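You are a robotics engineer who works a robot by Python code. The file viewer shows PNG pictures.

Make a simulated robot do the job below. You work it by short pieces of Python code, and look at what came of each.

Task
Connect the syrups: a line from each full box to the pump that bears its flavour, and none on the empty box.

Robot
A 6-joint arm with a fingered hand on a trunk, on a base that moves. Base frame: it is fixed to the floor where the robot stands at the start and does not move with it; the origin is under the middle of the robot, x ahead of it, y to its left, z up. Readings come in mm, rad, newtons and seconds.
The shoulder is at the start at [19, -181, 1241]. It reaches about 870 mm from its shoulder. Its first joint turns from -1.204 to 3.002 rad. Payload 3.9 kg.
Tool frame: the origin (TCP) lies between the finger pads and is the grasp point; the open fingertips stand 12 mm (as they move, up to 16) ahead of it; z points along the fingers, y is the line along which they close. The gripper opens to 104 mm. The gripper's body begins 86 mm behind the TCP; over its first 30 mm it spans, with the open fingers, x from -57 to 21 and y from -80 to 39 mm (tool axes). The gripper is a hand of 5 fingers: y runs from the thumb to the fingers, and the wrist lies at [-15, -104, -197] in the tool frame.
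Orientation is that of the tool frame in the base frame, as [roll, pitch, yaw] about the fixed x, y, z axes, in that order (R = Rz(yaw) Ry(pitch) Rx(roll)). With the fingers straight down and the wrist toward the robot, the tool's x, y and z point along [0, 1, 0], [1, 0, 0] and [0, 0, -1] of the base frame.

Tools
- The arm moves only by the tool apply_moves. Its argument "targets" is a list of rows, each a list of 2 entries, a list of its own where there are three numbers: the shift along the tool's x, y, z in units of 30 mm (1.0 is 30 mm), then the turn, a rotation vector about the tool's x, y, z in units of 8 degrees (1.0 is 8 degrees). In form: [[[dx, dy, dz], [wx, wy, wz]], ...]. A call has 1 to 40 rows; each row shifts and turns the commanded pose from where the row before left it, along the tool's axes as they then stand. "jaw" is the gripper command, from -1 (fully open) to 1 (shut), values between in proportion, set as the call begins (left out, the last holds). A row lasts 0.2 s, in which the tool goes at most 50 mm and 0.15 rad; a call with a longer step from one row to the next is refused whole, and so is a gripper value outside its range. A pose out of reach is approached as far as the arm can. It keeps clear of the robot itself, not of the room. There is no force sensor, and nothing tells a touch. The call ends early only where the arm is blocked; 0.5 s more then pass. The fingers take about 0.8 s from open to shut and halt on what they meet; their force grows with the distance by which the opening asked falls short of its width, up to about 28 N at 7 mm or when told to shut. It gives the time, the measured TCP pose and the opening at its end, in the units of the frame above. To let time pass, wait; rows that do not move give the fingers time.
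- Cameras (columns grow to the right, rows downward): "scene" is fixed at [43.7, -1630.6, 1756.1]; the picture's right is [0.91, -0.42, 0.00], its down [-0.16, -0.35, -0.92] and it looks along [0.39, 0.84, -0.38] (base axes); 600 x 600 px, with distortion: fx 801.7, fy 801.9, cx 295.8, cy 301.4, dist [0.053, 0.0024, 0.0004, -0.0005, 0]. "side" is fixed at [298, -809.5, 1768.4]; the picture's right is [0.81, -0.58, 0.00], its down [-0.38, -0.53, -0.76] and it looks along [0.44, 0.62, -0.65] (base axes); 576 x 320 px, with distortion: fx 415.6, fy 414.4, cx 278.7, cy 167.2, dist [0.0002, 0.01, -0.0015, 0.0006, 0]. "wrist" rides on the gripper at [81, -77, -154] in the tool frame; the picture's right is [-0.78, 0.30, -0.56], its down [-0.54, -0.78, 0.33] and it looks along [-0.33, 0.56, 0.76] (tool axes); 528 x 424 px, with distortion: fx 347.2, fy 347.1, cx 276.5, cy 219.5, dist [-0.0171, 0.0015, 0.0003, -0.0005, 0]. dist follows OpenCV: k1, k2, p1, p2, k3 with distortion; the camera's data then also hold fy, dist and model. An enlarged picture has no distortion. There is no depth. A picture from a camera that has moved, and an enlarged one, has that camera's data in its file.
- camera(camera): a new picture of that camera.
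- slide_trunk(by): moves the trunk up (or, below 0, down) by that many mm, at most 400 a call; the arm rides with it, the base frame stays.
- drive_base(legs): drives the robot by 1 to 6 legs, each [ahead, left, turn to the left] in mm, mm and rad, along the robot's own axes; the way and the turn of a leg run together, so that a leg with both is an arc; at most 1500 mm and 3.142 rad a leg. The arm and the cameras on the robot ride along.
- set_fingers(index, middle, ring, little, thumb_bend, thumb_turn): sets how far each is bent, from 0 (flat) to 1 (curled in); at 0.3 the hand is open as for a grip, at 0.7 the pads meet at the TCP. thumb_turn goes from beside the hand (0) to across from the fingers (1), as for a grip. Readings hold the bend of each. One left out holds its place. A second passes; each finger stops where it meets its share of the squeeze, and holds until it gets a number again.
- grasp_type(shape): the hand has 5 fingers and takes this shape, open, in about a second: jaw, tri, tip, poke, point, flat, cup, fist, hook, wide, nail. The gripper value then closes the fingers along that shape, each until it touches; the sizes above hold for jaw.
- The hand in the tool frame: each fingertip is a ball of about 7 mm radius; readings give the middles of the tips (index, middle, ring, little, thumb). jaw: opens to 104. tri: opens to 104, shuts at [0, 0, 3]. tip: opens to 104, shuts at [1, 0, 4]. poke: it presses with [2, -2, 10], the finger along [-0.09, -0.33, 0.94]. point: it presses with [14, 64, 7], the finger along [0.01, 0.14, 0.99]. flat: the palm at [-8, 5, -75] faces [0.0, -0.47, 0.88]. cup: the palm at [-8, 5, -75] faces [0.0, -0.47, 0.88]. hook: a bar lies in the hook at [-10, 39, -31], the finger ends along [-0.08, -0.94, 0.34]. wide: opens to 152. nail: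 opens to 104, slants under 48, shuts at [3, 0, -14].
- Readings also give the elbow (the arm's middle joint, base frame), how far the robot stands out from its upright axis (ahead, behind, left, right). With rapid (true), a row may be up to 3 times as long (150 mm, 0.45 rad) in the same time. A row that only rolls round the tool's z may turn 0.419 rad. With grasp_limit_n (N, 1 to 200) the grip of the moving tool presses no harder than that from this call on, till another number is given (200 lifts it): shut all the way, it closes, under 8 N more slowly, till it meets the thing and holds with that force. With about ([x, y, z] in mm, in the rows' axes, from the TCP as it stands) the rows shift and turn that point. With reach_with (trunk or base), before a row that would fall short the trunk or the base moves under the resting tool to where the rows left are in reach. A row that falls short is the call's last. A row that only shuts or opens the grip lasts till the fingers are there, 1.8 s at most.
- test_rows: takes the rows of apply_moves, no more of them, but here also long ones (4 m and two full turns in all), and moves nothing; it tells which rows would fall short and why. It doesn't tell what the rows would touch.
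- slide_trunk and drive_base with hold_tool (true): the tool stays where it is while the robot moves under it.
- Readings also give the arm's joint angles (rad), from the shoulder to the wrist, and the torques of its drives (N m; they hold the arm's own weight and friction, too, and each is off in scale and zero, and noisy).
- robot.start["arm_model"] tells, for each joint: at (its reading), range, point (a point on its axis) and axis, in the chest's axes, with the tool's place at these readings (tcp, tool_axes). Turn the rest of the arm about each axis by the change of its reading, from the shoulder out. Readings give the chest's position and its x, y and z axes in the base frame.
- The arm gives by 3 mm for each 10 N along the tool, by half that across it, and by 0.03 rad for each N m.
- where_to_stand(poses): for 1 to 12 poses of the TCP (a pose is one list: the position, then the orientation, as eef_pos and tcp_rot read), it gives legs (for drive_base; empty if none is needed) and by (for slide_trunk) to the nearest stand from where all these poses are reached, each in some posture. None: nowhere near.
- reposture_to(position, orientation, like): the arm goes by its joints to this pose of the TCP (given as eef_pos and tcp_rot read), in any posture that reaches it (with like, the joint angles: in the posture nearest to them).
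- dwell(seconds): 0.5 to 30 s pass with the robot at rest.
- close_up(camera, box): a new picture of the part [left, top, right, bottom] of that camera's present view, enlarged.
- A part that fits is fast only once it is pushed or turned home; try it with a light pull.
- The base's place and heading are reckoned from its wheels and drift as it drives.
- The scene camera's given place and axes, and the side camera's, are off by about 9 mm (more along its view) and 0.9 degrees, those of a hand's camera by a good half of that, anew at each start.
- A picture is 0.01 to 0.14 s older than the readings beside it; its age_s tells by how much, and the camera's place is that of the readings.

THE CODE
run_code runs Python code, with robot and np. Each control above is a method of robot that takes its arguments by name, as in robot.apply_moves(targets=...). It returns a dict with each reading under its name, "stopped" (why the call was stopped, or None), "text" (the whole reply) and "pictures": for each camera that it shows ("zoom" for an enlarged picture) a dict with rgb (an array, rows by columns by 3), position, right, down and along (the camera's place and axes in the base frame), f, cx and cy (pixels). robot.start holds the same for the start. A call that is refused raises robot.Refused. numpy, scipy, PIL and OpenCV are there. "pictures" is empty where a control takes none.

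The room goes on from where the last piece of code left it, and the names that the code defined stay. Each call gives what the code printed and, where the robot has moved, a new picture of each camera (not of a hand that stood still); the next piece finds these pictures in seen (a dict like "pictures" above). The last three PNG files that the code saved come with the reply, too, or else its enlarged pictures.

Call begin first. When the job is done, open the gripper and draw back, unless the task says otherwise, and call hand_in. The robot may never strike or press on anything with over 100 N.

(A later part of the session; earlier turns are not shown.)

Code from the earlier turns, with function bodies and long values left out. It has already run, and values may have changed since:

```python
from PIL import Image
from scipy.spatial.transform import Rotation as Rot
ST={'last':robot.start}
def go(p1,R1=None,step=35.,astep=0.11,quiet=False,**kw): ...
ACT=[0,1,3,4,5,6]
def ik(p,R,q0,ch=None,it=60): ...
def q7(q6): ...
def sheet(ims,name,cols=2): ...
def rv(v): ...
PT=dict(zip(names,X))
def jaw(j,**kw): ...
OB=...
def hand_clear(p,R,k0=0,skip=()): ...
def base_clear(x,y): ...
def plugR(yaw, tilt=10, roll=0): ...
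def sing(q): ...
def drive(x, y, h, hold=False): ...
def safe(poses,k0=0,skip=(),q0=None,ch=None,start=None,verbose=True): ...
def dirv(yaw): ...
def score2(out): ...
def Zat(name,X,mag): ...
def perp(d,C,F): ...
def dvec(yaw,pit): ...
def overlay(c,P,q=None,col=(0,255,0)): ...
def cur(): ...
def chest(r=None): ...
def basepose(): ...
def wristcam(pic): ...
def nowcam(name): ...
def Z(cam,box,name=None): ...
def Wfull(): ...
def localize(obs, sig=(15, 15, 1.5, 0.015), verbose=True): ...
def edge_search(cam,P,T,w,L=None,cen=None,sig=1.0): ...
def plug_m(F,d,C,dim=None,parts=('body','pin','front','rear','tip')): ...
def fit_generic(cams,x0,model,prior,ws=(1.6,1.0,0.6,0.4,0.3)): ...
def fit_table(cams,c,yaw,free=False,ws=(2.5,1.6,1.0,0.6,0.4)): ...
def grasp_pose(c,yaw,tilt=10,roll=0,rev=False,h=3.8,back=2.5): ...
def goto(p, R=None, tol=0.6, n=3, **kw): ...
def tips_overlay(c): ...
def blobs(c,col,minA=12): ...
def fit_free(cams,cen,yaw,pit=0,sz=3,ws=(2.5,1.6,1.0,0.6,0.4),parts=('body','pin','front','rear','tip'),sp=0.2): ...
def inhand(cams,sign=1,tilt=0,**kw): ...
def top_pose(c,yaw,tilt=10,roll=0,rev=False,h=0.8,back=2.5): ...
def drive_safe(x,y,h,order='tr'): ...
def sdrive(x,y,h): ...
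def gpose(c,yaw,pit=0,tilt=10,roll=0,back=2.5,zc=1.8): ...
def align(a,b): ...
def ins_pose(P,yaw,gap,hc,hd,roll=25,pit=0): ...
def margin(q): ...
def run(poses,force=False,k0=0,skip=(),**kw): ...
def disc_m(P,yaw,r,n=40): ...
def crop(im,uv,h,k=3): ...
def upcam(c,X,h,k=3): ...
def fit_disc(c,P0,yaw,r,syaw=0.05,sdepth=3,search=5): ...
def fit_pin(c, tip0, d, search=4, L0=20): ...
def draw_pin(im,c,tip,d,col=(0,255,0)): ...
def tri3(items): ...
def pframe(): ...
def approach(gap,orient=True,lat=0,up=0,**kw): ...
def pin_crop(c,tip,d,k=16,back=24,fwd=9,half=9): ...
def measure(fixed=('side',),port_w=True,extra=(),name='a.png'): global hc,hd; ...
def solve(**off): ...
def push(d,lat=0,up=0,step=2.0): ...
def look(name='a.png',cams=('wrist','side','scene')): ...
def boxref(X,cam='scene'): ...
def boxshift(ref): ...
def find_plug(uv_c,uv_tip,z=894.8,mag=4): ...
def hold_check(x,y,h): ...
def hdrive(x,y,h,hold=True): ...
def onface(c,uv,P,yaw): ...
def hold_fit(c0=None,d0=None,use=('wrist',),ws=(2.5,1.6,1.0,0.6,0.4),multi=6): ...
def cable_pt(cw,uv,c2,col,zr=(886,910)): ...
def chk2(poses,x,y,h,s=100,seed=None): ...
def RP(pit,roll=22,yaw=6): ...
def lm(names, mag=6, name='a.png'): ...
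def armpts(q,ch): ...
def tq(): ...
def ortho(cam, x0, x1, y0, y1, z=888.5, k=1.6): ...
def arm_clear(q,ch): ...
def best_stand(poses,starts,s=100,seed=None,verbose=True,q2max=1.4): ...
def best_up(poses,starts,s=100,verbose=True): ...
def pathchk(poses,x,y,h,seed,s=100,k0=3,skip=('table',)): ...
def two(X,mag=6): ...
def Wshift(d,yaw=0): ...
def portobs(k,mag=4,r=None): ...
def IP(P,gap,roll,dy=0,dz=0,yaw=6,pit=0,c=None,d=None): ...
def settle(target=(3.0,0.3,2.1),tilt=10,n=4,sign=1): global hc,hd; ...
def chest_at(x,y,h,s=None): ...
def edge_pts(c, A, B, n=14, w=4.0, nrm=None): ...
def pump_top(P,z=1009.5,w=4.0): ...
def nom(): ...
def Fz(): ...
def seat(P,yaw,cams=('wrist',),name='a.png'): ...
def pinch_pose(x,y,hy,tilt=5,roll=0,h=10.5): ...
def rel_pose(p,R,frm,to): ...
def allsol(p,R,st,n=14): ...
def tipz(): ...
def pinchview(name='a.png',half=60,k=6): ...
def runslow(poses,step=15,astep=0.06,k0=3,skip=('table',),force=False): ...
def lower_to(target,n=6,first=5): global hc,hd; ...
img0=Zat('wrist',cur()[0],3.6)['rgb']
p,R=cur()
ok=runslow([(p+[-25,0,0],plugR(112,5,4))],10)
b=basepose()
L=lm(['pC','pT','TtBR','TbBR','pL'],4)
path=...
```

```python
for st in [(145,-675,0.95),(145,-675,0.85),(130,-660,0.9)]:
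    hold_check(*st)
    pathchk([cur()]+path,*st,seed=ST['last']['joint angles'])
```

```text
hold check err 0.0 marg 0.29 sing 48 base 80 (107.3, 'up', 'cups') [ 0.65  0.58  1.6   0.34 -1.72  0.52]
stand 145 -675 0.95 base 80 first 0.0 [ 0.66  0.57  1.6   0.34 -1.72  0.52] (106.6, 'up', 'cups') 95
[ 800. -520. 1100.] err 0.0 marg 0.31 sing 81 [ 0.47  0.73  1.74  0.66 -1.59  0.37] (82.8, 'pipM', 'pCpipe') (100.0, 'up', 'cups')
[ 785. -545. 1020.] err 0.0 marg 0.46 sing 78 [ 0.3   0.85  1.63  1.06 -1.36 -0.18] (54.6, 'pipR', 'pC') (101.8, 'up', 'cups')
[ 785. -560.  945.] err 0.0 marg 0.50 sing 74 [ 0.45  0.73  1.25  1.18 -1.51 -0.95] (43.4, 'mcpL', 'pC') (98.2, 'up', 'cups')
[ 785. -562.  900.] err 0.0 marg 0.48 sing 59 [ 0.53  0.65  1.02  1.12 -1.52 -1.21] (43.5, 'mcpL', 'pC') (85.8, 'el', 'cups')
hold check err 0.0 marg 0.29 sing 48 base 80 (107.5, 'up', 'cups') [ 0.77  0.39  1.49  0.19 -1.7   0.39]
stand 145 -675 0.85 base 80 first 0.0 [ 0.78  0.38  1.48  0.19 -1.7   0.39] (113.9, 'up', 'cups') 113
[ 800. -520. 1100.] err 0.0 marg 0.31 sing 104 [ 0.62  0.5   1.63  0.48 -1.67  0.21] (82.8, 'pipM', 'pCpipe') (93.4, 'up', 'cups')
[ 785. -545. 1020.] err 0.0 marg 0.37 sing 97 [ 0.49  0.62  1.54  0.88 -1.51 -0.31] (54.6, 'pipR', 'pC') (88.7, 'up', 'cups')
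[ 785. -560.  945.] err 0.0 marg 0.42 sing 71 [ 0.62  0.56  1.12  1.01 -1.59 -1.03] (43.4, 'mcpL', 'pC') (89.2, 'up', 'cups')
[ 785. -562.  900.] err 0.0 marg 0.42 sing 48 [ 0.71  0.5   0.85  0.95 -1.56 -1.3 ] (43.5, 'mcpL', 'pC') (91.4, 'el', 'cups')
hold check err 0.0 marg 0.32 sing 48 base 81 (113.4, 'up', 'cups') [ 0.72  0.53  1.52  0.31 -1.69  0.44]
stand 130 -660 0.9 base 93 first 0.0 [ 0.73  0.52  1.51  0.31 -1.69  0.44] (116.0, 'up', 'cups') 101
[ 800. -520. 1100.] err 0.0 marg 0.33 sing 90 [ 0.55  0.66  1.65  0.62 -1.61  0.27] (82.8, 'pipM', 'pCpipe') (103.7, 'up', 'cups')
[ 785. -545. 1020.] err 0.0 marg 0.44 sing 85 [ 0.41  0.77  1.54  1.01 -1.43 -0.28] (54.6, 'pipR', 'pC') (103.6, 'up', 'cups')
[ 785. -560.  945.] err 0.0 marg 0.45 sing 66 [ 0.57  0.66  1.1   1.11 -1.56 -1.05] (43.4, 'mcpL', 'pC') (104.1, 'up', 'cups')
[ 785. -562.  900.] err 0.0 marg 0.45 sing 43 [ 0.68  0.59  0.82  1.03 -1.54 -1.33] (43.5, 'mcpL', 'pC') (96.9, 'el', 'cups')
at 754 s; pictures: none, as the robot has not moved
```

```python
p,R=cur()
ok=hdrive(145,-675,0.93)
Wshift(p-cur()[0],0)
if ok: ok=runslow(path[:3],14,0.07)
sheet([img0,Zat('wrist',cur()[0],3.6)['rgb']],'a.png',2)
```

```text
hold check err 0.0 marg 0.29 sing 48 base 80 (107.3, 'up', 'cups') [ 0.68  0.54  1.58  0.31 -1.72  0.49]
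  base [ 141.85 -677.31    0.93] tool [ 829.5 -499.3 1130.3] None
at [ 786.1 -559.7  946.6] err [1.1 0.3 1.6] w 0.0 [0.473, 0.698, 0.0, 1.241, 1.152, -1.529, -0.948] None
at 763 s; pictures: scene, wrist, side, a.png
```

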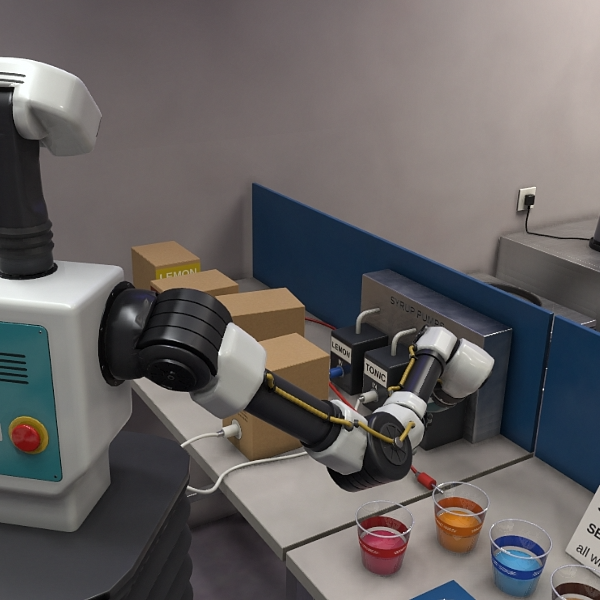

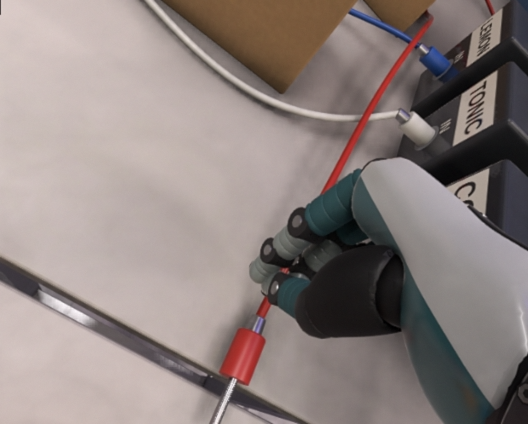

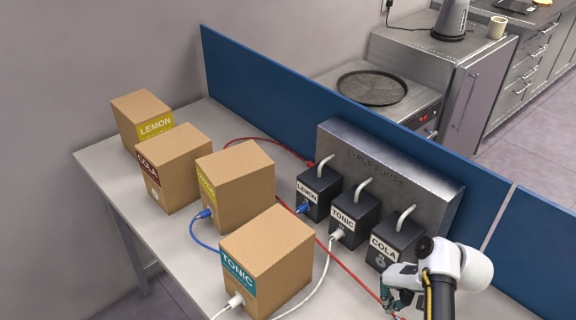

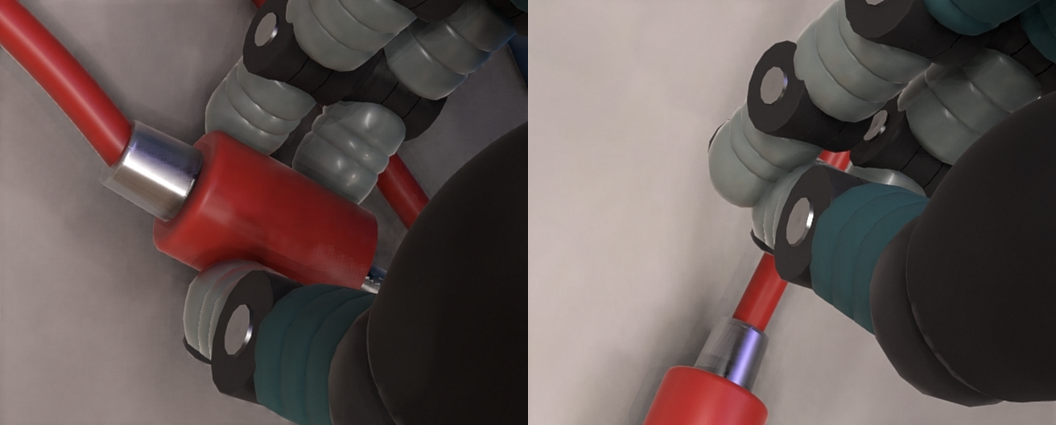

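```python
jaw(0.25)
c0=np.array([790,-600,894.8])
w=Wfull();im=ortho(w,600,950,-700,-250,890,2);Image.fromarray(im).save('a.png')
cs=Zat('scene',c0,6);c1,y1,o=fit_table([cs],c0,-85,ws=(8,5,3.5,2.5,1.6,1.0,0.6,0.4));sheet(o+[Zat('scene',np.array([700,-760,930]),2.4)['rgb']],'b.png',2)
for c in [(790,-575),(720,-575),(850,-570)]:
    for yw in (-45,-30,-15,0):
        p,R=gpose([c[0],c[1],894.8],yw,0,10,0,3);h=hand_clear(p,R,3,('table',))
        if h[0]<8: print(c,yw,'hand',h);continue
        b=best_stand([(p,R),(p+[0,0,50],R)],[(150,-500,0.5),(150,-400,0.2)],verbose=False,seed=q7([0.6,0.1,0.9,-0.6,-1.5,2.2]))
        print(c,yw,'hand',h,'score %.2f stand (%.0f,%.0f,%.2f)'%b[:4],b[4][0][0][ACT].round(2),b[4][0][1])
```

```text
jaw 0.25 w 39.4 [0.55, 0.55, 0.95, 0.96, 0.55, 1.0] [[9.2, 26.7, 3.7], [-8.9, 26.8, 4.2], [-24.4, -6.6, -55.6], [-36.3, -9.2, -62.6], [-0.3, -28.5, 2.4]]
centre [ 780.7 -611.2  894.9] yaw -56.6 pitch 0.2 dims [10.3 29.5  3.1 29.7] inl [0.47]
(790, -575) -45 hand (25.8, 'wrist', 'pCpipe') score 0.52 stand (241,-300,0.00) [ 0.98 -0.11  0.25 -0.57 -1.67  2.6 ] (18.9, 'fore', 'tonic')
(790, -575) -30 hand (48.6, 'wrist', 'pC') score 0.47 stand (189,-463,0.28) [ 0.98 -0.11  0.24 -0.56 -1.67  2.61] (16.4, 'fore', 'tonic')
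(790, -575) -15 hand (42.6, 'cam', 'pC') score 0.31 stand (221,-376,0.31) [ 0.5   0.03  1.1  -0.62 -1.79  2.11] (10.9, 'fore', 'tonic')
(790, -575) 0 hand (44.3, 'wrist', 'tonic') score 0.64 stand (130,-721,0.94) [ 0.93  0.17  0.32 -0.45 -1.63  2.47] (22.5, 'fore', 'tonic')
(720, -575) -45 hand (43.3, 'wrist', 'tonic') score 0.11 stand (146,-307,0.19) [ 0.86  0.05  0.47 -0.47 -1.78  2.56] (3.7, 'fore', 'tonic')
(720, -575) -30 hand (30.9, 'wrist', 'tonic') score -0.12 stand (117,-462,0.27) [ 1.06 -0.12  0.08 -0.56 -1.6   2.66] (-4.1, 'fore', 'tonic')
(720, -575) -15 hand (29.5, 'wrist', 'tonic') score 0.00 stand (79,-534,0.45) [ 1.06 -0.05  0.08 -0.59 -1.53  2.54] (0.0, 'fore', 'tonic')
(720, -575) 0 hand (35.7, 'wrist', 'tonic') score 0.62 stand (24,-535,1.21) [-0.15  0.95  1.38  0.54 -1.81  2.69] (21.8, 'fore', 'tonic')
(850, -570) -45 hand (-27.1, 'wrist', 'pCpipe')
(850, -570) -30 hand (-3.4, 'wrist', 'pCpipe')
(850, -570) -15 hand (18.0, 'neck', 'pC') score 0.90 stand (208,-474,0.39) [ 0.91 -0.02  0.38 -0.61 -1.61  2.38] (31.4, 'fore', 'tonic')
(850, -570) 0 hand (16.0, 'cam', 'pCpipe') score 0.89 stand (195,-504,0.54) [ 0.68  0.08  0.78 -0.58 -1.65  2.12] (31.1, 'fore', 'tonic')
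at 764 s; pictures: scene, wrist, side, a.png, b.png
```

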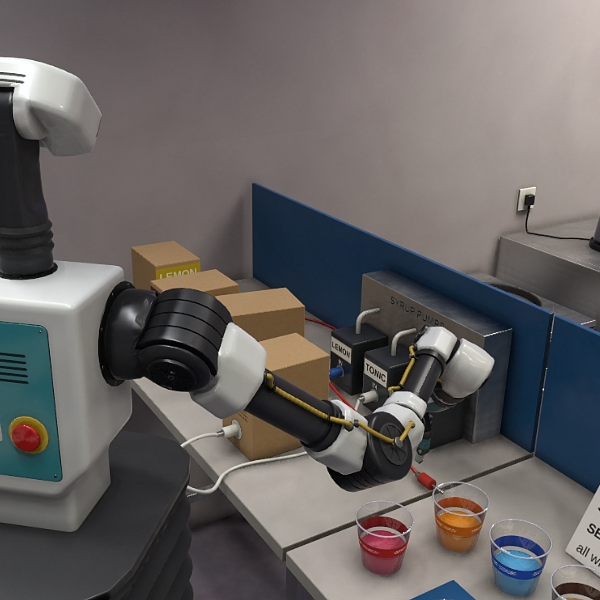

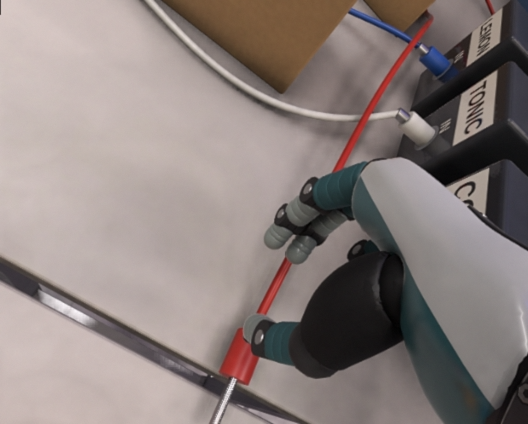

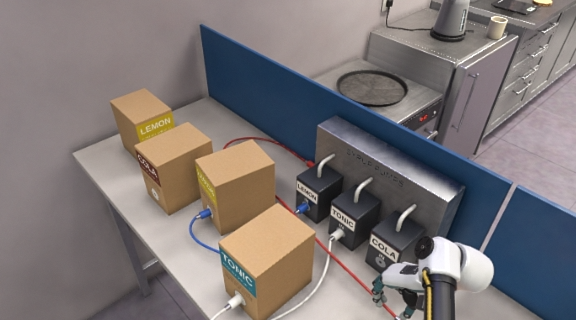

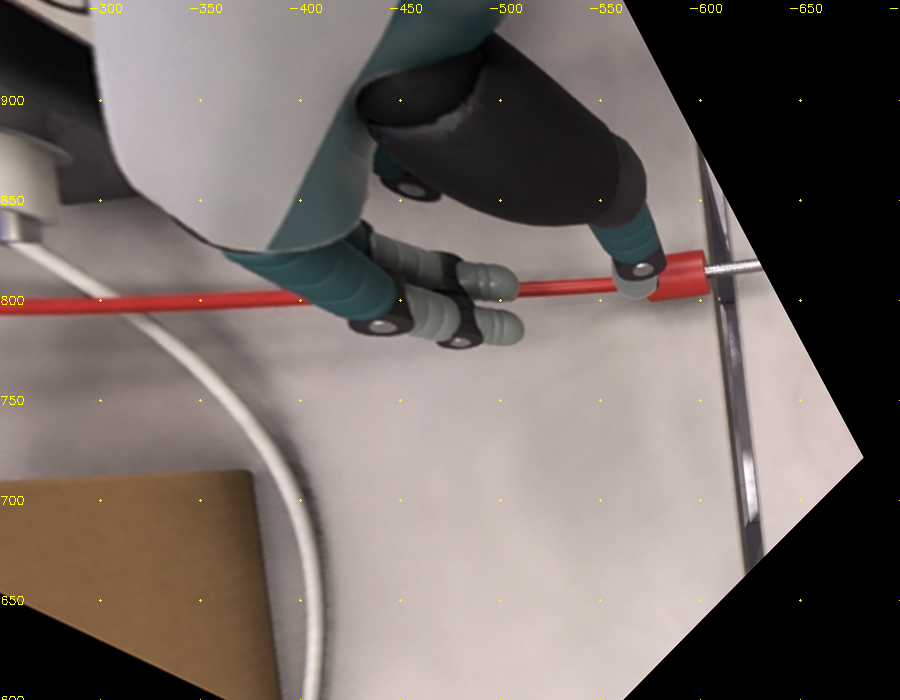

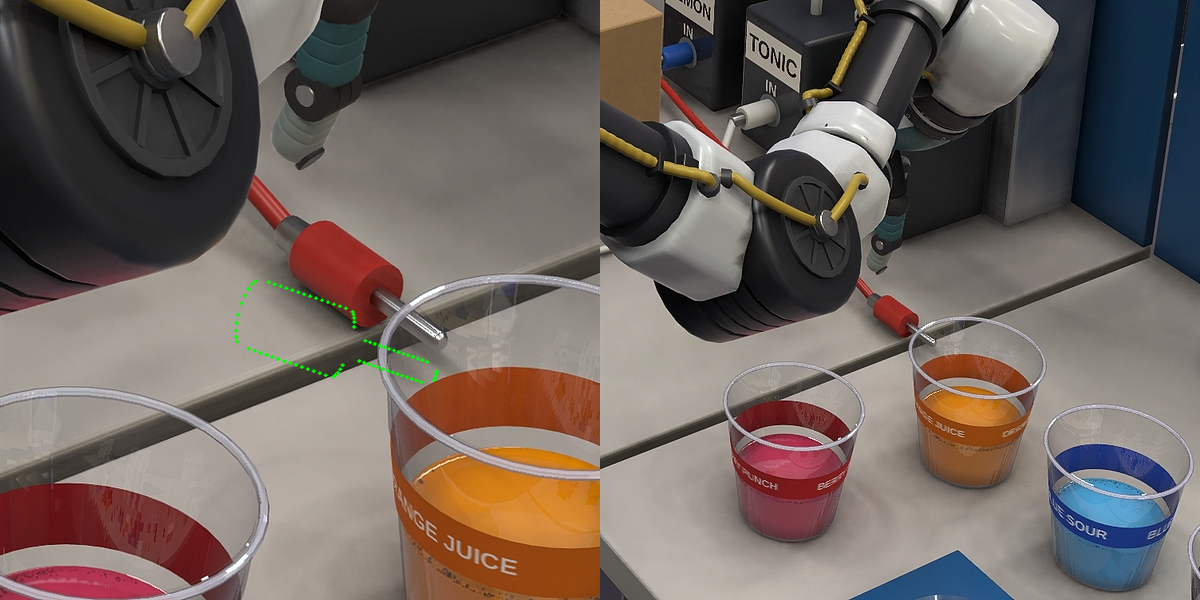

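```python
cs=Zat('scene',np.array([811,-592,895]),6);c1,y1,o=fit_table([cs],[811,-592,894.8],-84);sheet(o,'b.png',1)
pg,Rg=grasp_pose(c1,y1,4,0,True,1.5);print(pg,hand_clear(pg,Rg,3,('table',)))
p,R=cur()
appr=[(np.array([795,-570,965.]),plugR(160,5,2)),(np.array([805,-585,955.]),plugR(125,5,0)),(pg+[0,0,40],Rg),(pg,Rg)]
turn=[(pg+[0,3,12],Rg),(np.array([750,-575,910.]),plugR(85,4,0)),(np.array([700,-575,910.]),plugR(95,4,0)),(np.array([730,-585,910.]),plugR(140,4,0)),(np.array([780,-585,910.]),plugR(180,4,0)),(np.array([820,-578,897.]),plugR(195,4,0))]
safe(appr+turn,3,('table',))
```

```text
centre [ 810.9 -592.9  894.5] yaw -83.5 pitch 1.6 dims [10.3 29.5  3.1 29.7] inl [0.88]
[ 810.85  -592.897  896.3  ] (39.1, 'palm2', 'cups')
[ 795. -570.  965.] err 0.0 marg 0.52 sing 75 [ 0.22  0.83  1.53  1.09 -1.2  -0.31] (43.6, 'mcpL', 'pC') (99.2, 'up', 'cups')
[ 805. -585.  955.] err 0.0 marg 0.83 sing 85 [ 0.05  0.78  1.68  0.59 -1.08  0.47] (52.6, 'pipM', 'pC') (77.3, 'el', 'cups')
[ 811. -593.  936.] err 0.0 marg 0.75 sing 95 [ 0.12  0.58  1.62  0.13 -1.25  0.91] (46.3, 'mcpL', 'cups') (43.3, 'el', 'cups')
[ 811. -593.  896.] err 0.0 marg 0.77 sing 118 [ 0.12  0.52  1.51  0.08 -1.14  0.9 ] (39.1, 'palm2', 'cups') (28.7, 'el', 'cups')
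[ 811. -590.  908.] err 0.0 marg 0.78 sing 121 [ 0.13  0.53  1.54  0.09 -1.18  0.89] (40.8, 'palm2', 'cups') (30.4, 'el', 'cups')
[ 750. -575.  910.] err 0.0 marg 0.61 sing 123 [ 0.08  0.36  1.68 -0.17 -1.38  1.09] (46.4, 'palm2', 'cups') (34.0, 'el', 'cups')
[ 700. -575.  910.] err 0.0 marg 0.58 sing 116 [-0.05  0.33  1.86 -0.15 -1.35  0.97] (56.8, 'mcpL', 'cups') (63.1, 'fore', 'cups')
[ 730. -585.  910.] err 0.0 marg 0.61 sing 95 [-0.14  0.75  1.82  0.64 -0.97  0.28] (43.2, 'neck', 'cups') (60.7, 'el', 'cups')
[ 780. -585.  910.] err 0.0 marg 0.72 sing 79 [ 0.25  0.78  1.33  1.28 -1.25 -0.85] (42.0, 'neck', 'cups') (66.8, 'el', 'cups')
[ 820. -578.  897.] err 0.0 marg 0.54 sing 21 [ 0.76  0.64  0.6   1.1  -1.47 -1.46] (42.4, 'pipL', 'pC') (86.3, 'el', 'cups')
at 764 s; pictures: b.png
```

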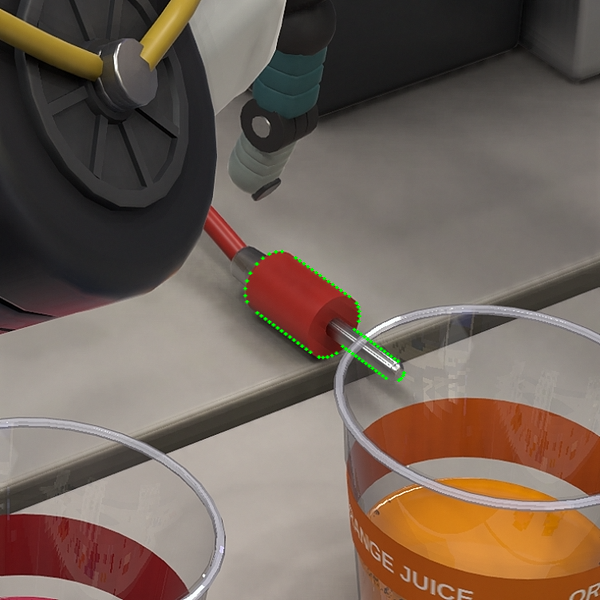

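```python
OB['cups']['c']=np.array([745,-900,937.]);OB['cups']['h']=np.array([170,208,52.5])
import io,contextlib
def evalstand(poses,st,seed,k0=3):
    ch=chest_at(*st);q=np.array(seed);mm=9;sg=1e9;ac=(1e9,);we=0
    for i,(p1,R1) in enumerate(poses):
        p0,R0=poses[max(i-1,0)];w=Rot.from_matrix(R0.T@R1).as_rotvec();n=3 if i else 1
        for k in range(1,n+1):
            q,e=ik(p0+(p1-p0)*k/n,R0@rv(w*k/n),q,ch,30);we=max(we,e);mm=min(mm,margin(q));sg=min(sg,sing(q));ac=min(ac,arm_clear(q,ch))
    return round(we,1),round(mm,2),round(sg),ac,round(base_clear(*st[:2]))
turn[-1]=(np.array([810,-578,897.]),plugR(192,4,0))
q=ST['last']['joint angles']
for x in (110,140,170):
  for y in (-540,-580,-620,-660):
    for h in (0.75,0.85,0.95):
        r=evalstand([cur()]+appr+turn,(x,y,h),q)
        if r[0]<1 and r[2]>20 and r[3][0]>35:print((x,y,h),r)
```

```text
(140, -540, 0.85) (np.float64(0.0), np.float64(0.49), 25, (51.4, 'el', 'cups'), 86)
at 764 s; pictures: none, as the robot has not moved
```

```python
for x in (140,165):
  for y in (-460,-500,-540):
    for h in (0.7,0.78,0.85,0.92):
        r=evalstand([cur()]+appr+turn,(x,y,h),q)
        if r[0]<1 :print((x,y,h),r)
```

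```text
(140, -500, 0.78) (np.float64(0.0), np.float64(0.42), 24, (55.5, 'fore', 'cups'), 94)
(140, -540, 0.78) (np.float64(0.0), np.float64(0.4), 28, (39.7, 'el', 'cups'), 86)
(140, -540, 0.85) (np.float64(0.0), np.float64(0.49), 25, (51.4, 'el', 'cups'), 86)
(165, -460, 0.7) (np.float64(0.0), np.float64(0.4), 21, (56.1, 'fore', 'cups'), 83)
(165, -500, 0.7) (np.float64(0.0), np.float64(0.37), 45, (41.1, 'el', 'cups'), 70)
(165, -540, 0.7) (np.float64(0.0), np.float64(0.35), 47, (29.6, 'el', 'cups'), 61)
(165, -540, 0.78) (np.float64(0.0), np.float64(0.45), 54, (35.6, 'el', 'cups'), 61)
at 764 s; pictures: none, as the robot has not moved
```

```python
st=(150,-512,0.79);print(evalstand([cur()]+appr+turn,st,q))
ok=runslow([(np.array([795,-570,975.]),plugR(165,5,2))],20,0.09)
p,R=cur()
if ok: ok=hdrive(*st)
print(cur()[0]-p)
if ok:
    w=Wfull();im=ortho(w,600,950,-700,-250,890,2);Image.fromarray(im).save('a.png')
    L=lm(['TbBR','pT','pC'],4,'b.png')
```

```text
(np.float64(0.0), np.float64(0.46), 28, (51.8, 'el', 'cups'), 82)
at [ 793.2 -570.1  975.1] err [-1.8 -0.1  0.1] w 39.6 [0.243, 0.845, 0.0, 1.539, 1.138, -1.251, -0.384] None
hold check err 0.0 marg 0.76 sing 53 base 74 (96.1, 'up', 'cups') [-0.02  1.15  1.56  1.56 -1.06 -0.61]
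  base [ 149.42 -513.41    0.79] tool [ 795.2 -572.4  975.6] None
[ 1.988 -2.327  0.5  ]
TbBR [265.4 213.8] px/mm 3.8
pT [262.8 213.7] px/mm 3.4
pC [263.1 212.9] px/mm 4.3
at 770 s; pictures: scene, wrist, side, a.png, b.png
```

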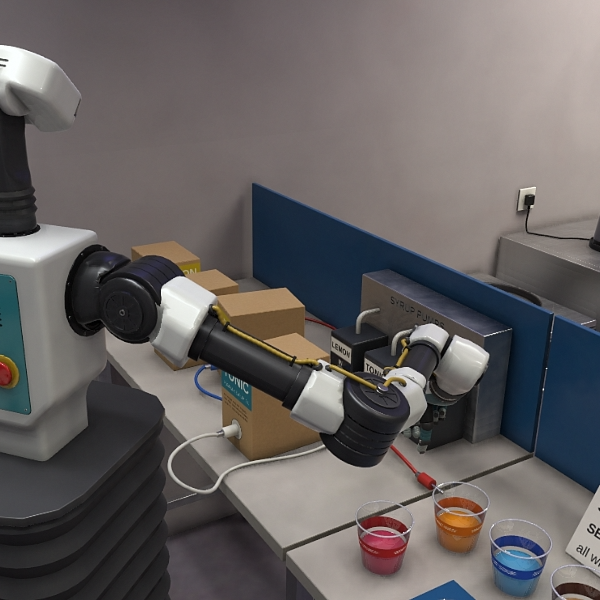

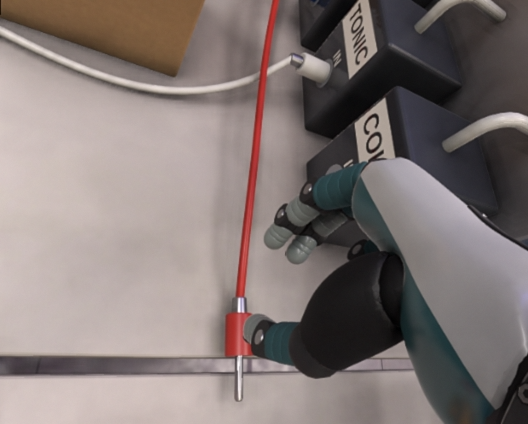

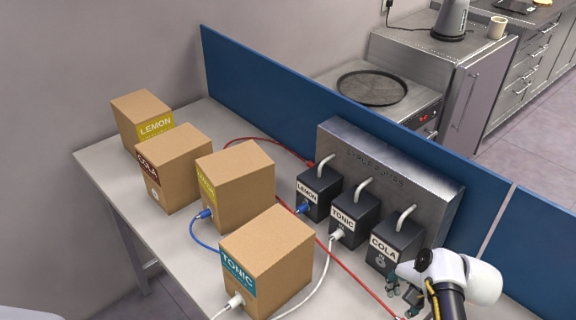

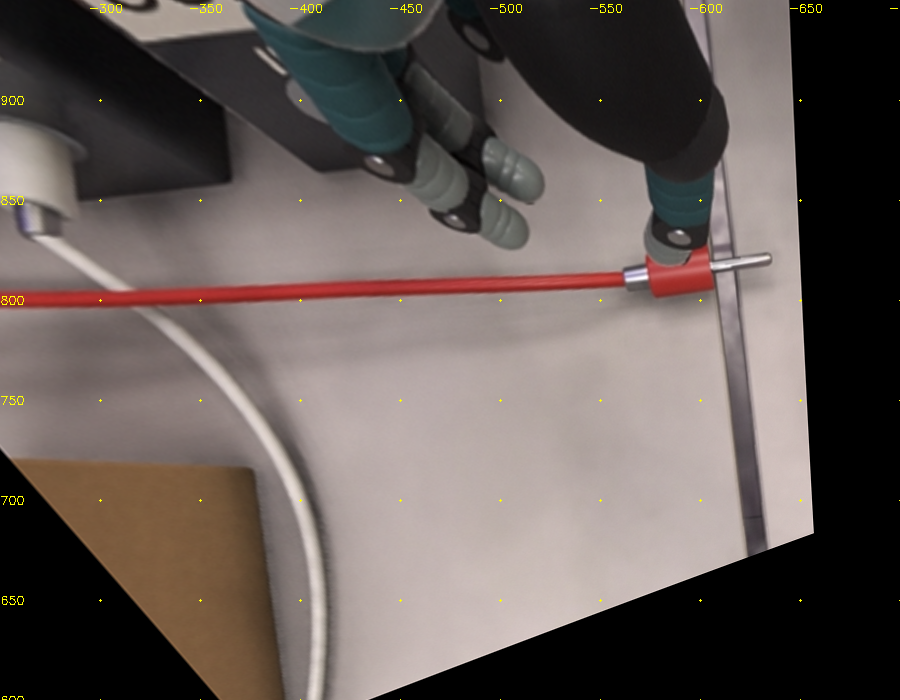

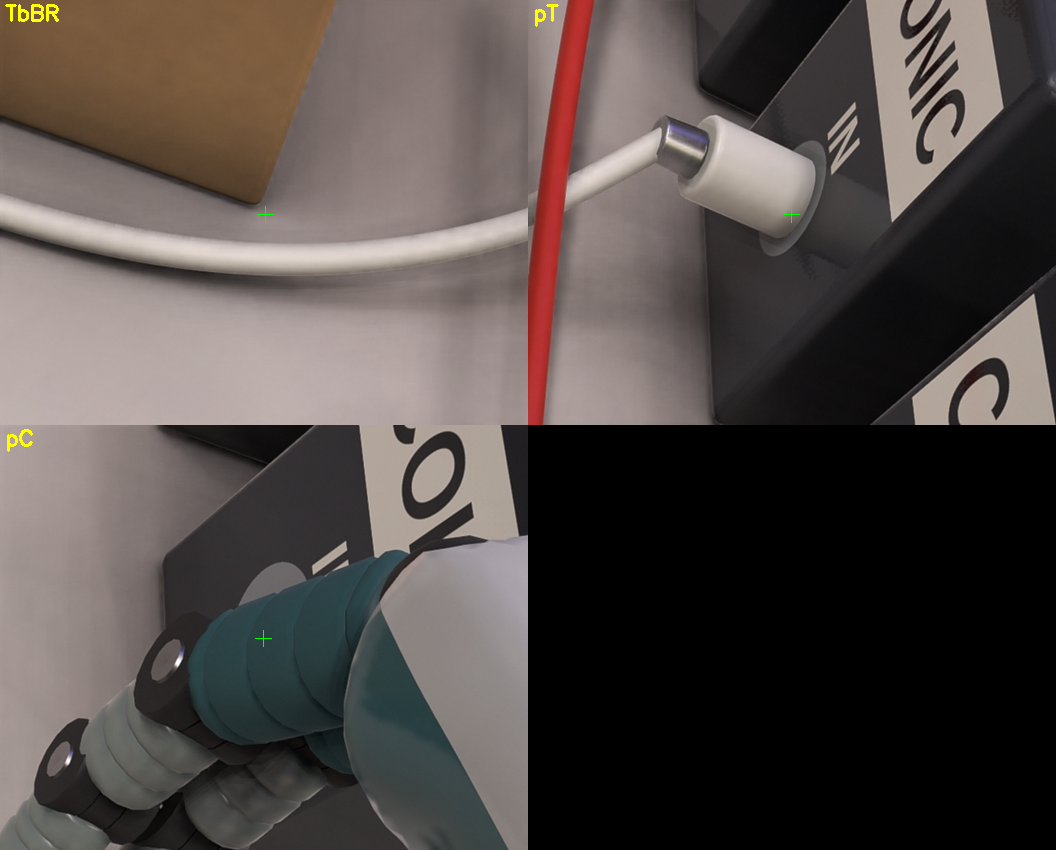

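```python
localize([(L['TbBR'][0],np.array([260,205.]),PT['TbBR']),(L['pT'][0],np.array([265,198.]),PT['pT'])],sig=(10,10,1,0.01))
ok=runslow(appr[1:3]+[(pg+[0,0,17],Rg)],20,0.08)
p,R=cur();hc,hd,o=hold_fit(R.T@(c1-p),R.T@dirv(y1),ws=(4,2.5,1.6,1.0,0.6,0.4));print(p+R@hc,np.degrees(np.arctan2(*(R@hd)[[1,0]])),tipz())
sheet(o+[Zat('scene',p,4)['rgb']],'b.png',2)
```

```text
loc shift [-0.1 -2.7 -0.8] yaw -0.36 res mm [ 0.9 -0.6 -1.3  0.9]
at [ 809.7 -591.7  911.4] err [-1.2  1.2 -1.9] w 39.6 [-0.178, 0.841, 0.0, 1.702, 0.36, -1.004, 0.949] None
  in tool: centre [-4.5  0.5 15.1] tilt -174.7 side 0.6 tip [-48.7   1.   11. ] inl [0.75]
[ 810.52  -595.037  895.991] -82.6409257994002 [[ 835.1 -579.2   16.6]
 [ 837.3 -597.1   14.9]
 [ 781.4 -595.1   17.6]]
at 774 s; pictures: scene, wrist, side, b.png
```

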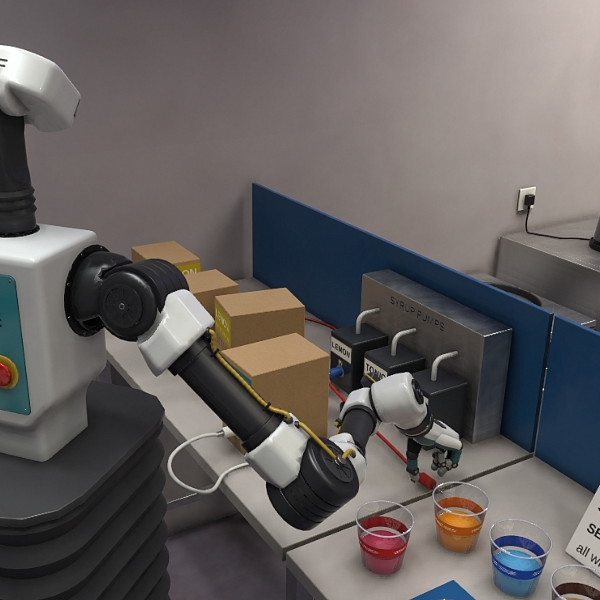

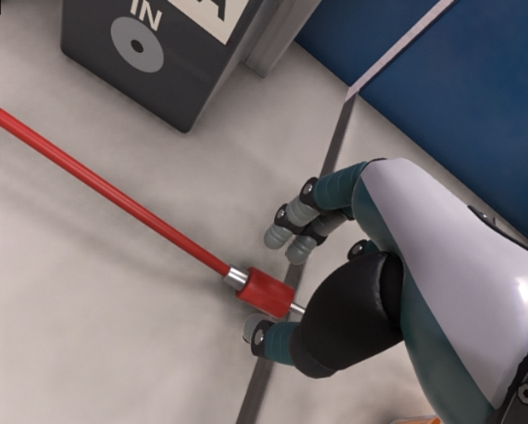

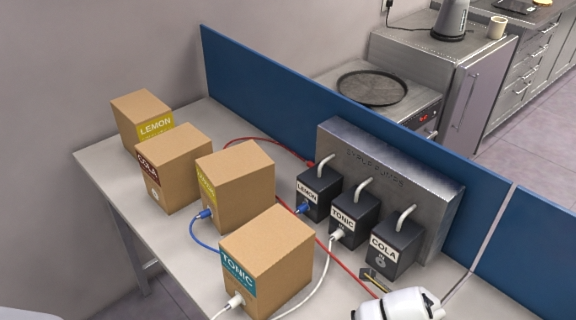

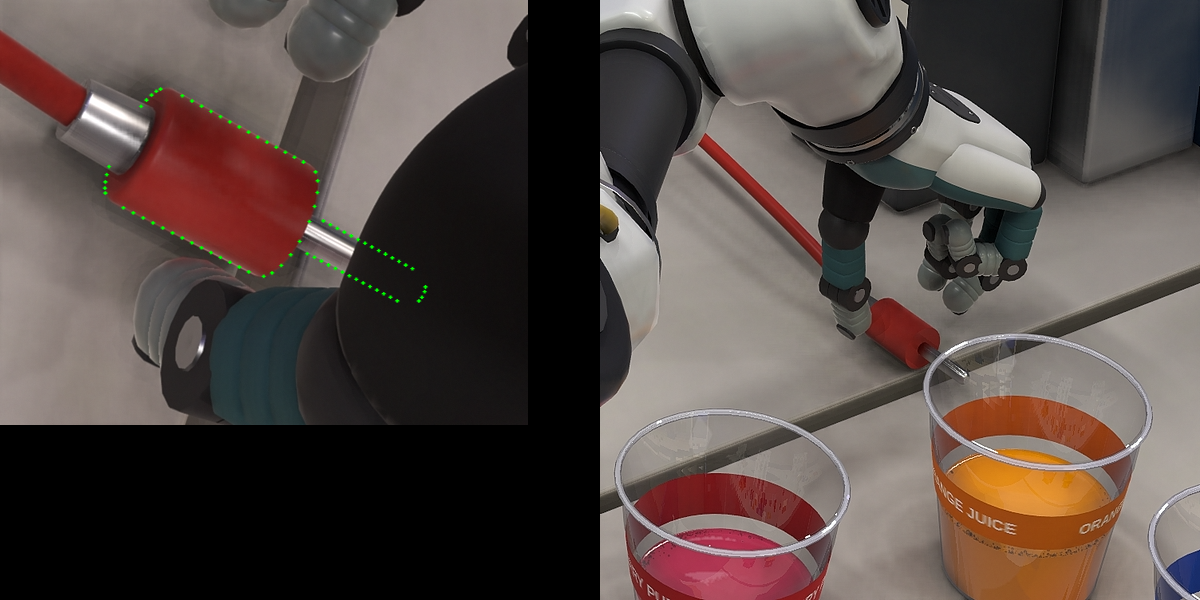

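```python
tau0=np.array(ST['last']['joint torques'])
o=lower_to((0.3,0.2,-0.3),n=7)
sheet(o+[Zat('scene',cur()[0],6)['rgb']],'b.png',2)
```

```text
in tool: centre [0.1 0.2 3.6] tilt -175.0 side 0.7 tip [-44.2   0.7  -0.3] inl [0.71]
   tau-tau0 [-0.46  0.07  0.14  0.57  0.07  0.15  0.02] [9.2, 26.7, 3.7] [-8.9, 26.8, 4.2] [-0.3, -28.5, 2.4]
   tipz [4.8 3.1 5.7]
  in tool: centre [0.  0.1 2.6] tilt -174.8 side 0.6 tip [-44.2   0.6  -1.4] inl [0.7]
   tau-tau0 [-1.07 -0.28  0.24  0.34 -0.01  0.19  0.01] [9.2, 26.7, 3.7] [-8.9, 26.8, 4.2] [-0.3, -28.5, 2.4]
   tipz [4.3 2.6 5.1]
  in tool: centre [-0.3 -0.1  0.7] tilt -174.8 side 0.6 tip [-44.6   0.4  -3.4] inl [0.68]
   tau-tau0 [-0.16  0.   -0.06  0.16  0.01  0.2   0.02] [9.2, 26.7, 3.7] [-8.9, 26.8, 4.2] [-0.3, -28.5, 2.4]
   tipz [4.  2.3 4.8]
  in tool: centre [ 0.8  0.4 -0.7] tilt -174.8 side 0.6 tip [-43.5   0.9  -4.7] inl [0.68]
   tau-tau0 [-1.22  0.47  0.09  0.51  0.08  0.13  0.08] [9.2, 26.7, 3.7] [-8.9, 26.8, 4.2] [-0.3, -28.5, 2.4]
   tipz [2.1 0.4 2.9]
at 777 s; pictures: scene, wrist, side, b.png
```

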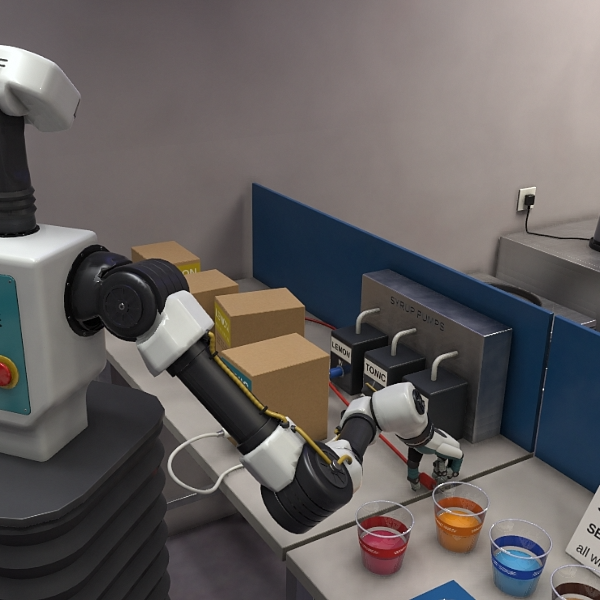

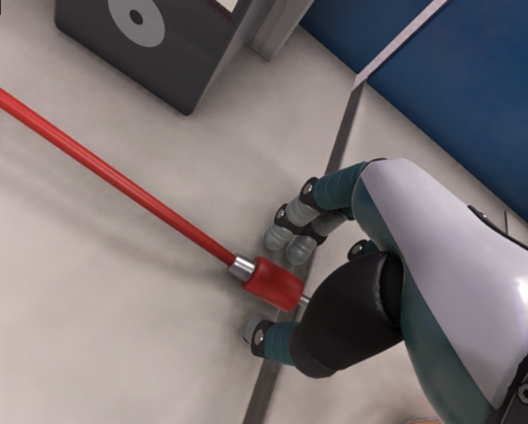

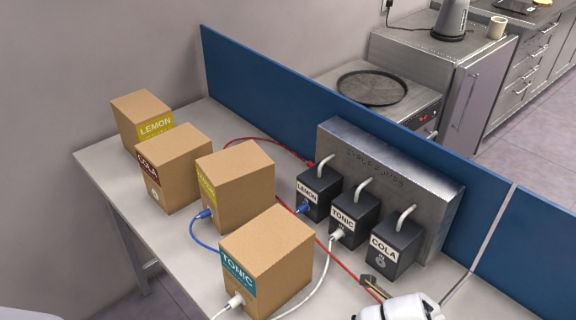

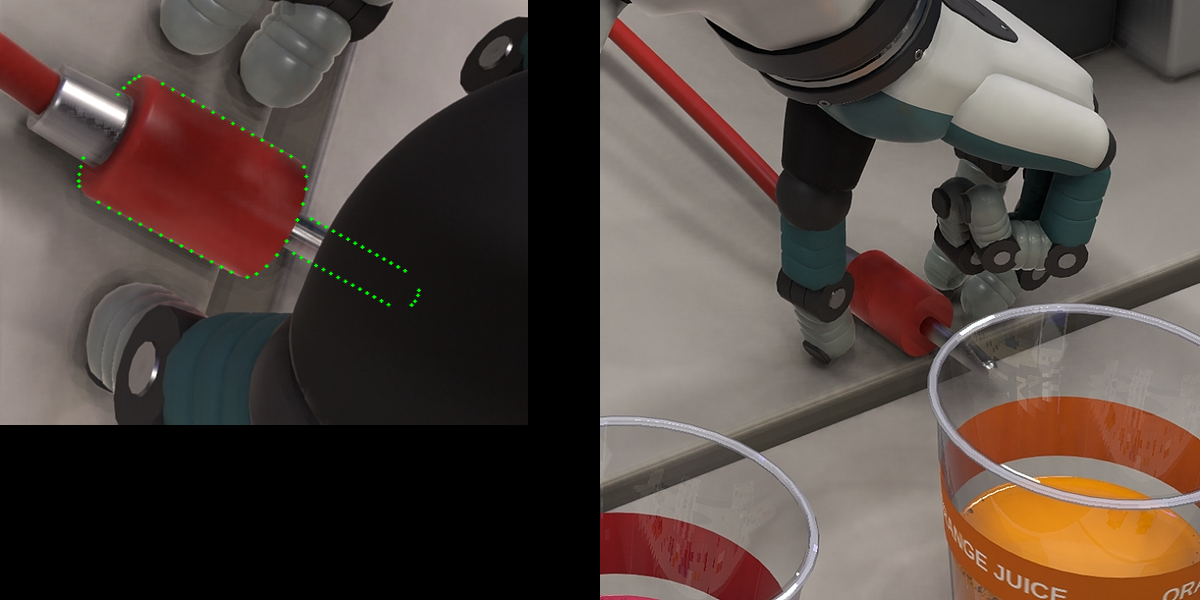

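```python
jaw(1.0,grasp_limit_n=18)
i1=Zat('wrist',cur()[0],3.6)['rgb']
p,R=cur();go(p+[0,2,11],R,step=2.5,quiet=True);tq();print(ST['last']['grip_width'])
img0=Zat('wrist',cur()[0],3.6)['rgb']
sheet([i1,img0,Zat('scene',cur()[0],6)['rgb']],'a.png',3)
```

```text
jaw 1.0 w 15.5 [0.65, 0.66, 0.99, 1.0, 0.62, 1.0] [[7.6, 13.9, 4.2], [-9.1, 13.7, 3.6], [-24.7, -7.1, -62.1], [-35.9, -8.4, -67.1], [-0.2, -16.1, 2.1]]
   tau-tau0 [-0.87  0.71  0.2   0.52  0.16  0.08  0.09] [7.6, 13.9, 4.2] [-9.1, 13.7, 3.6] [-0.2, -16.1, 2.1]
15.2
at 781 s; pictures: scene, wrist, side, a.png
```

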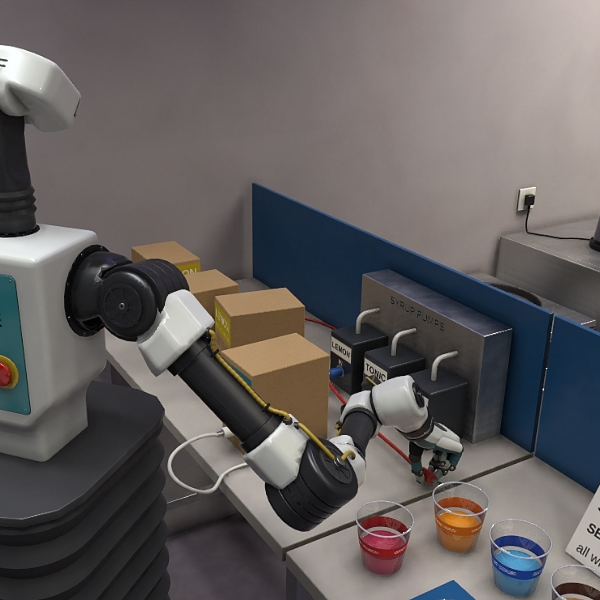

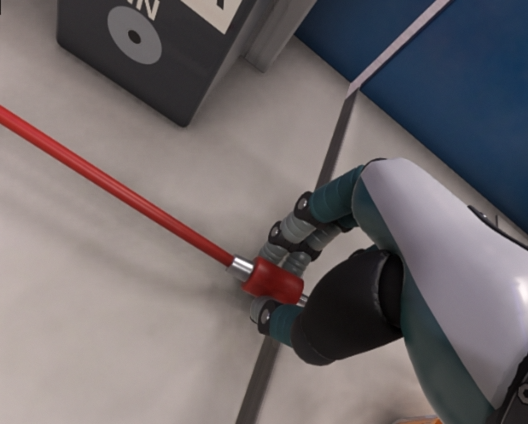

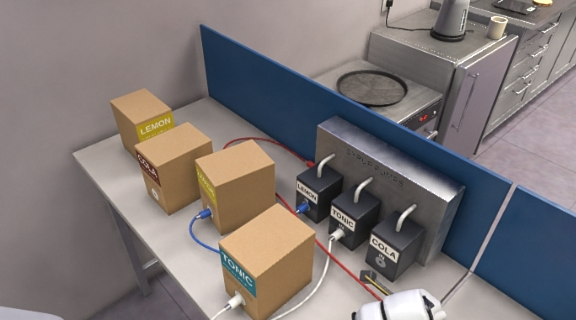

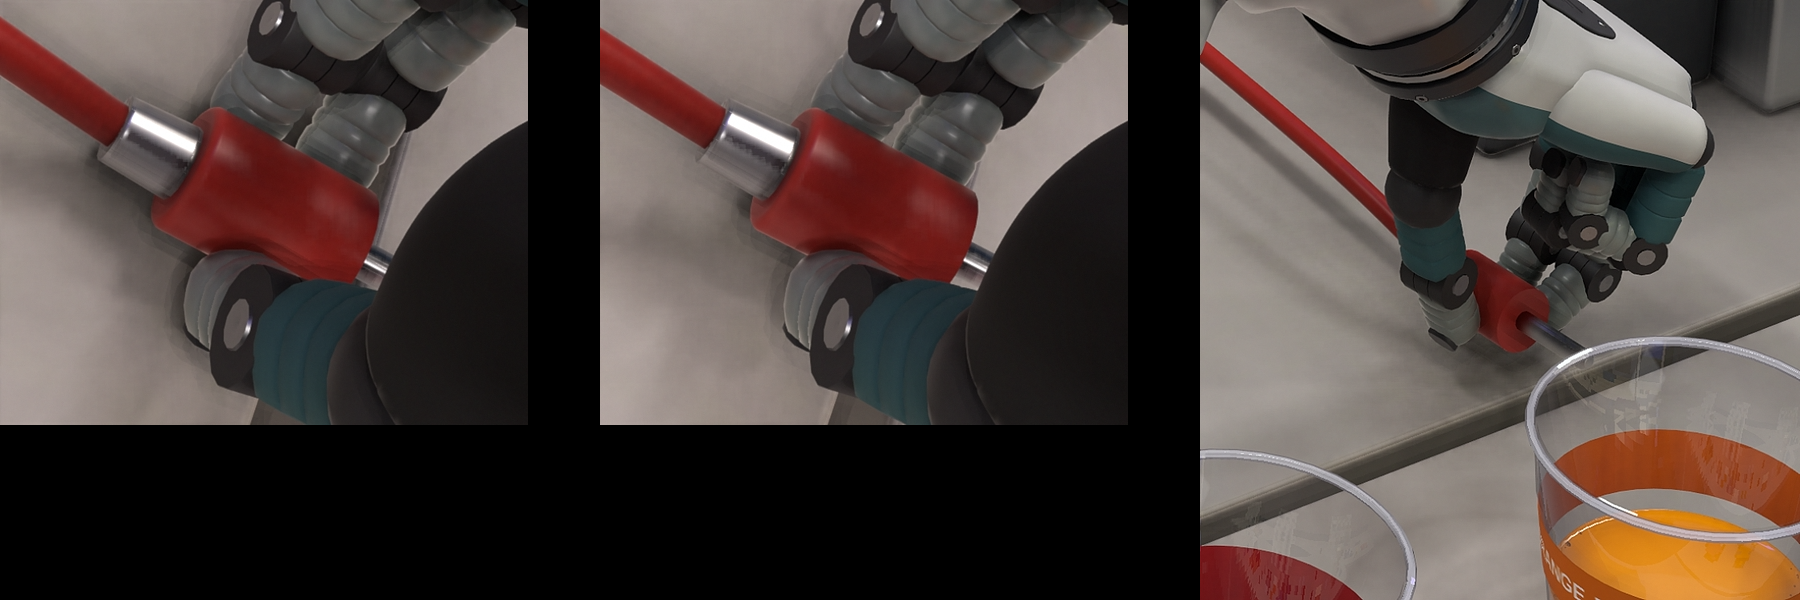

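```python
turn2=[(np.array([760,-580,908.]),plugR(92,4,0)),(np.array([710,-578,908.]),plugR(100,4,0)),(np.array([720,-585,908.]),plugR(135,4,0))]
ok=runslow(turn2,10,0.06)
sheet([img0,Zat('wrist',cur()[0],3.6)['rgb']],'a.png',2)
```

```text
at [ 719.2 -584.   909.1] err [-0.8  1.   1.1] w 15.0 [-0.696, 1.264, 0.0, 1.904, 0.592, -0.419, 0.763] None
at 786 s; pictures: scene, wrist, side, a.png
```

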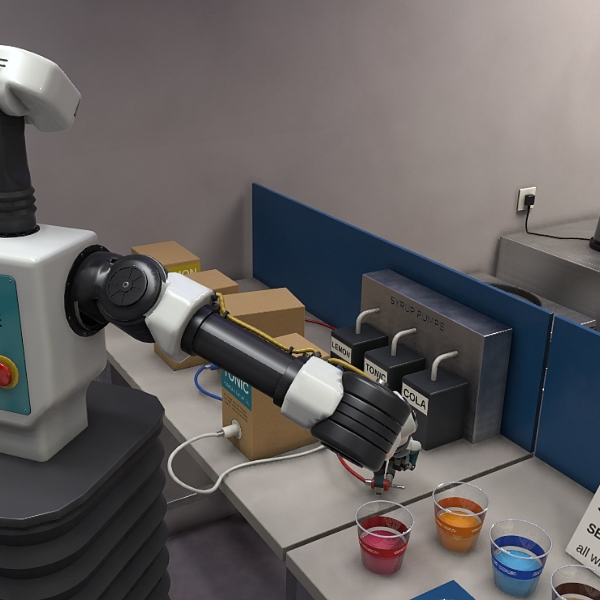

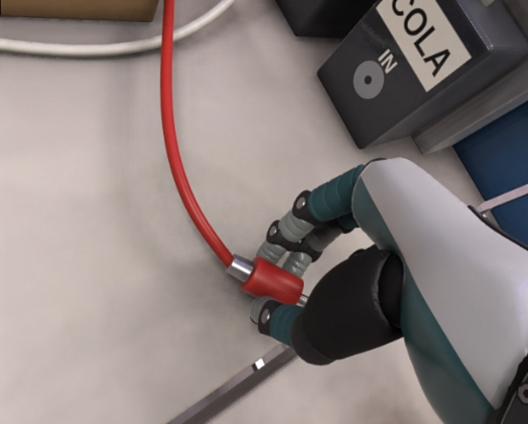

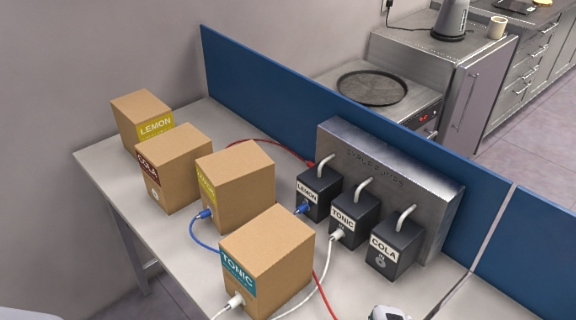

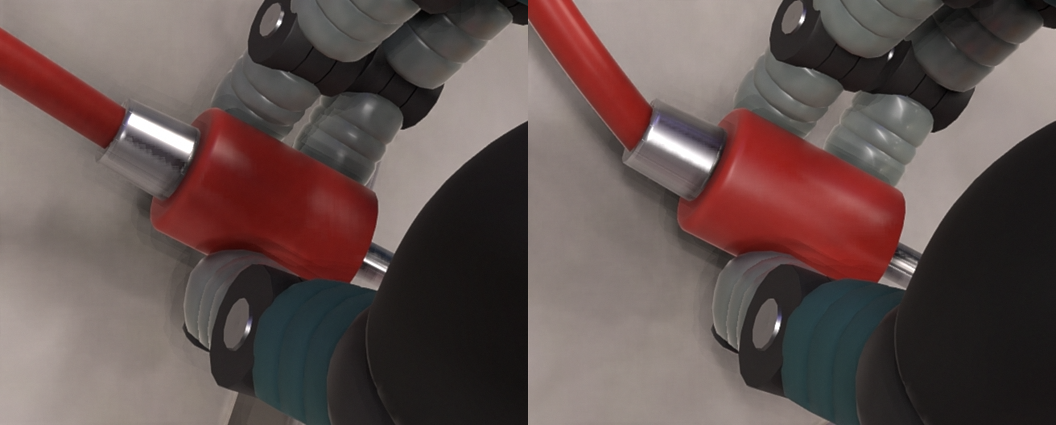

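```python
ok=runslow([(np.array([745,-585,908.]),plugR(172,4,0)),(np.array([795,-578,905.]),plugR(196,4,0))],10,0.06)
sheet([img0,Zat('wrist',cur()[0],3.6)['rgb']],'a.png',2)
w=Wfull();im=ortho(w,560,900,-680,-300,890,2);Image.fromarray(im).save('b.png')
```

```text
at [ 794.5 -578.3  904.4] err [-0.5 -0.3 -0.6] w 15.1 [0.4, 0.826, 0.0, 1.038, 1.388, -1.569, -1.424] None
at 790 s; pictures: scene, wrist, side, a.png, b.png
```

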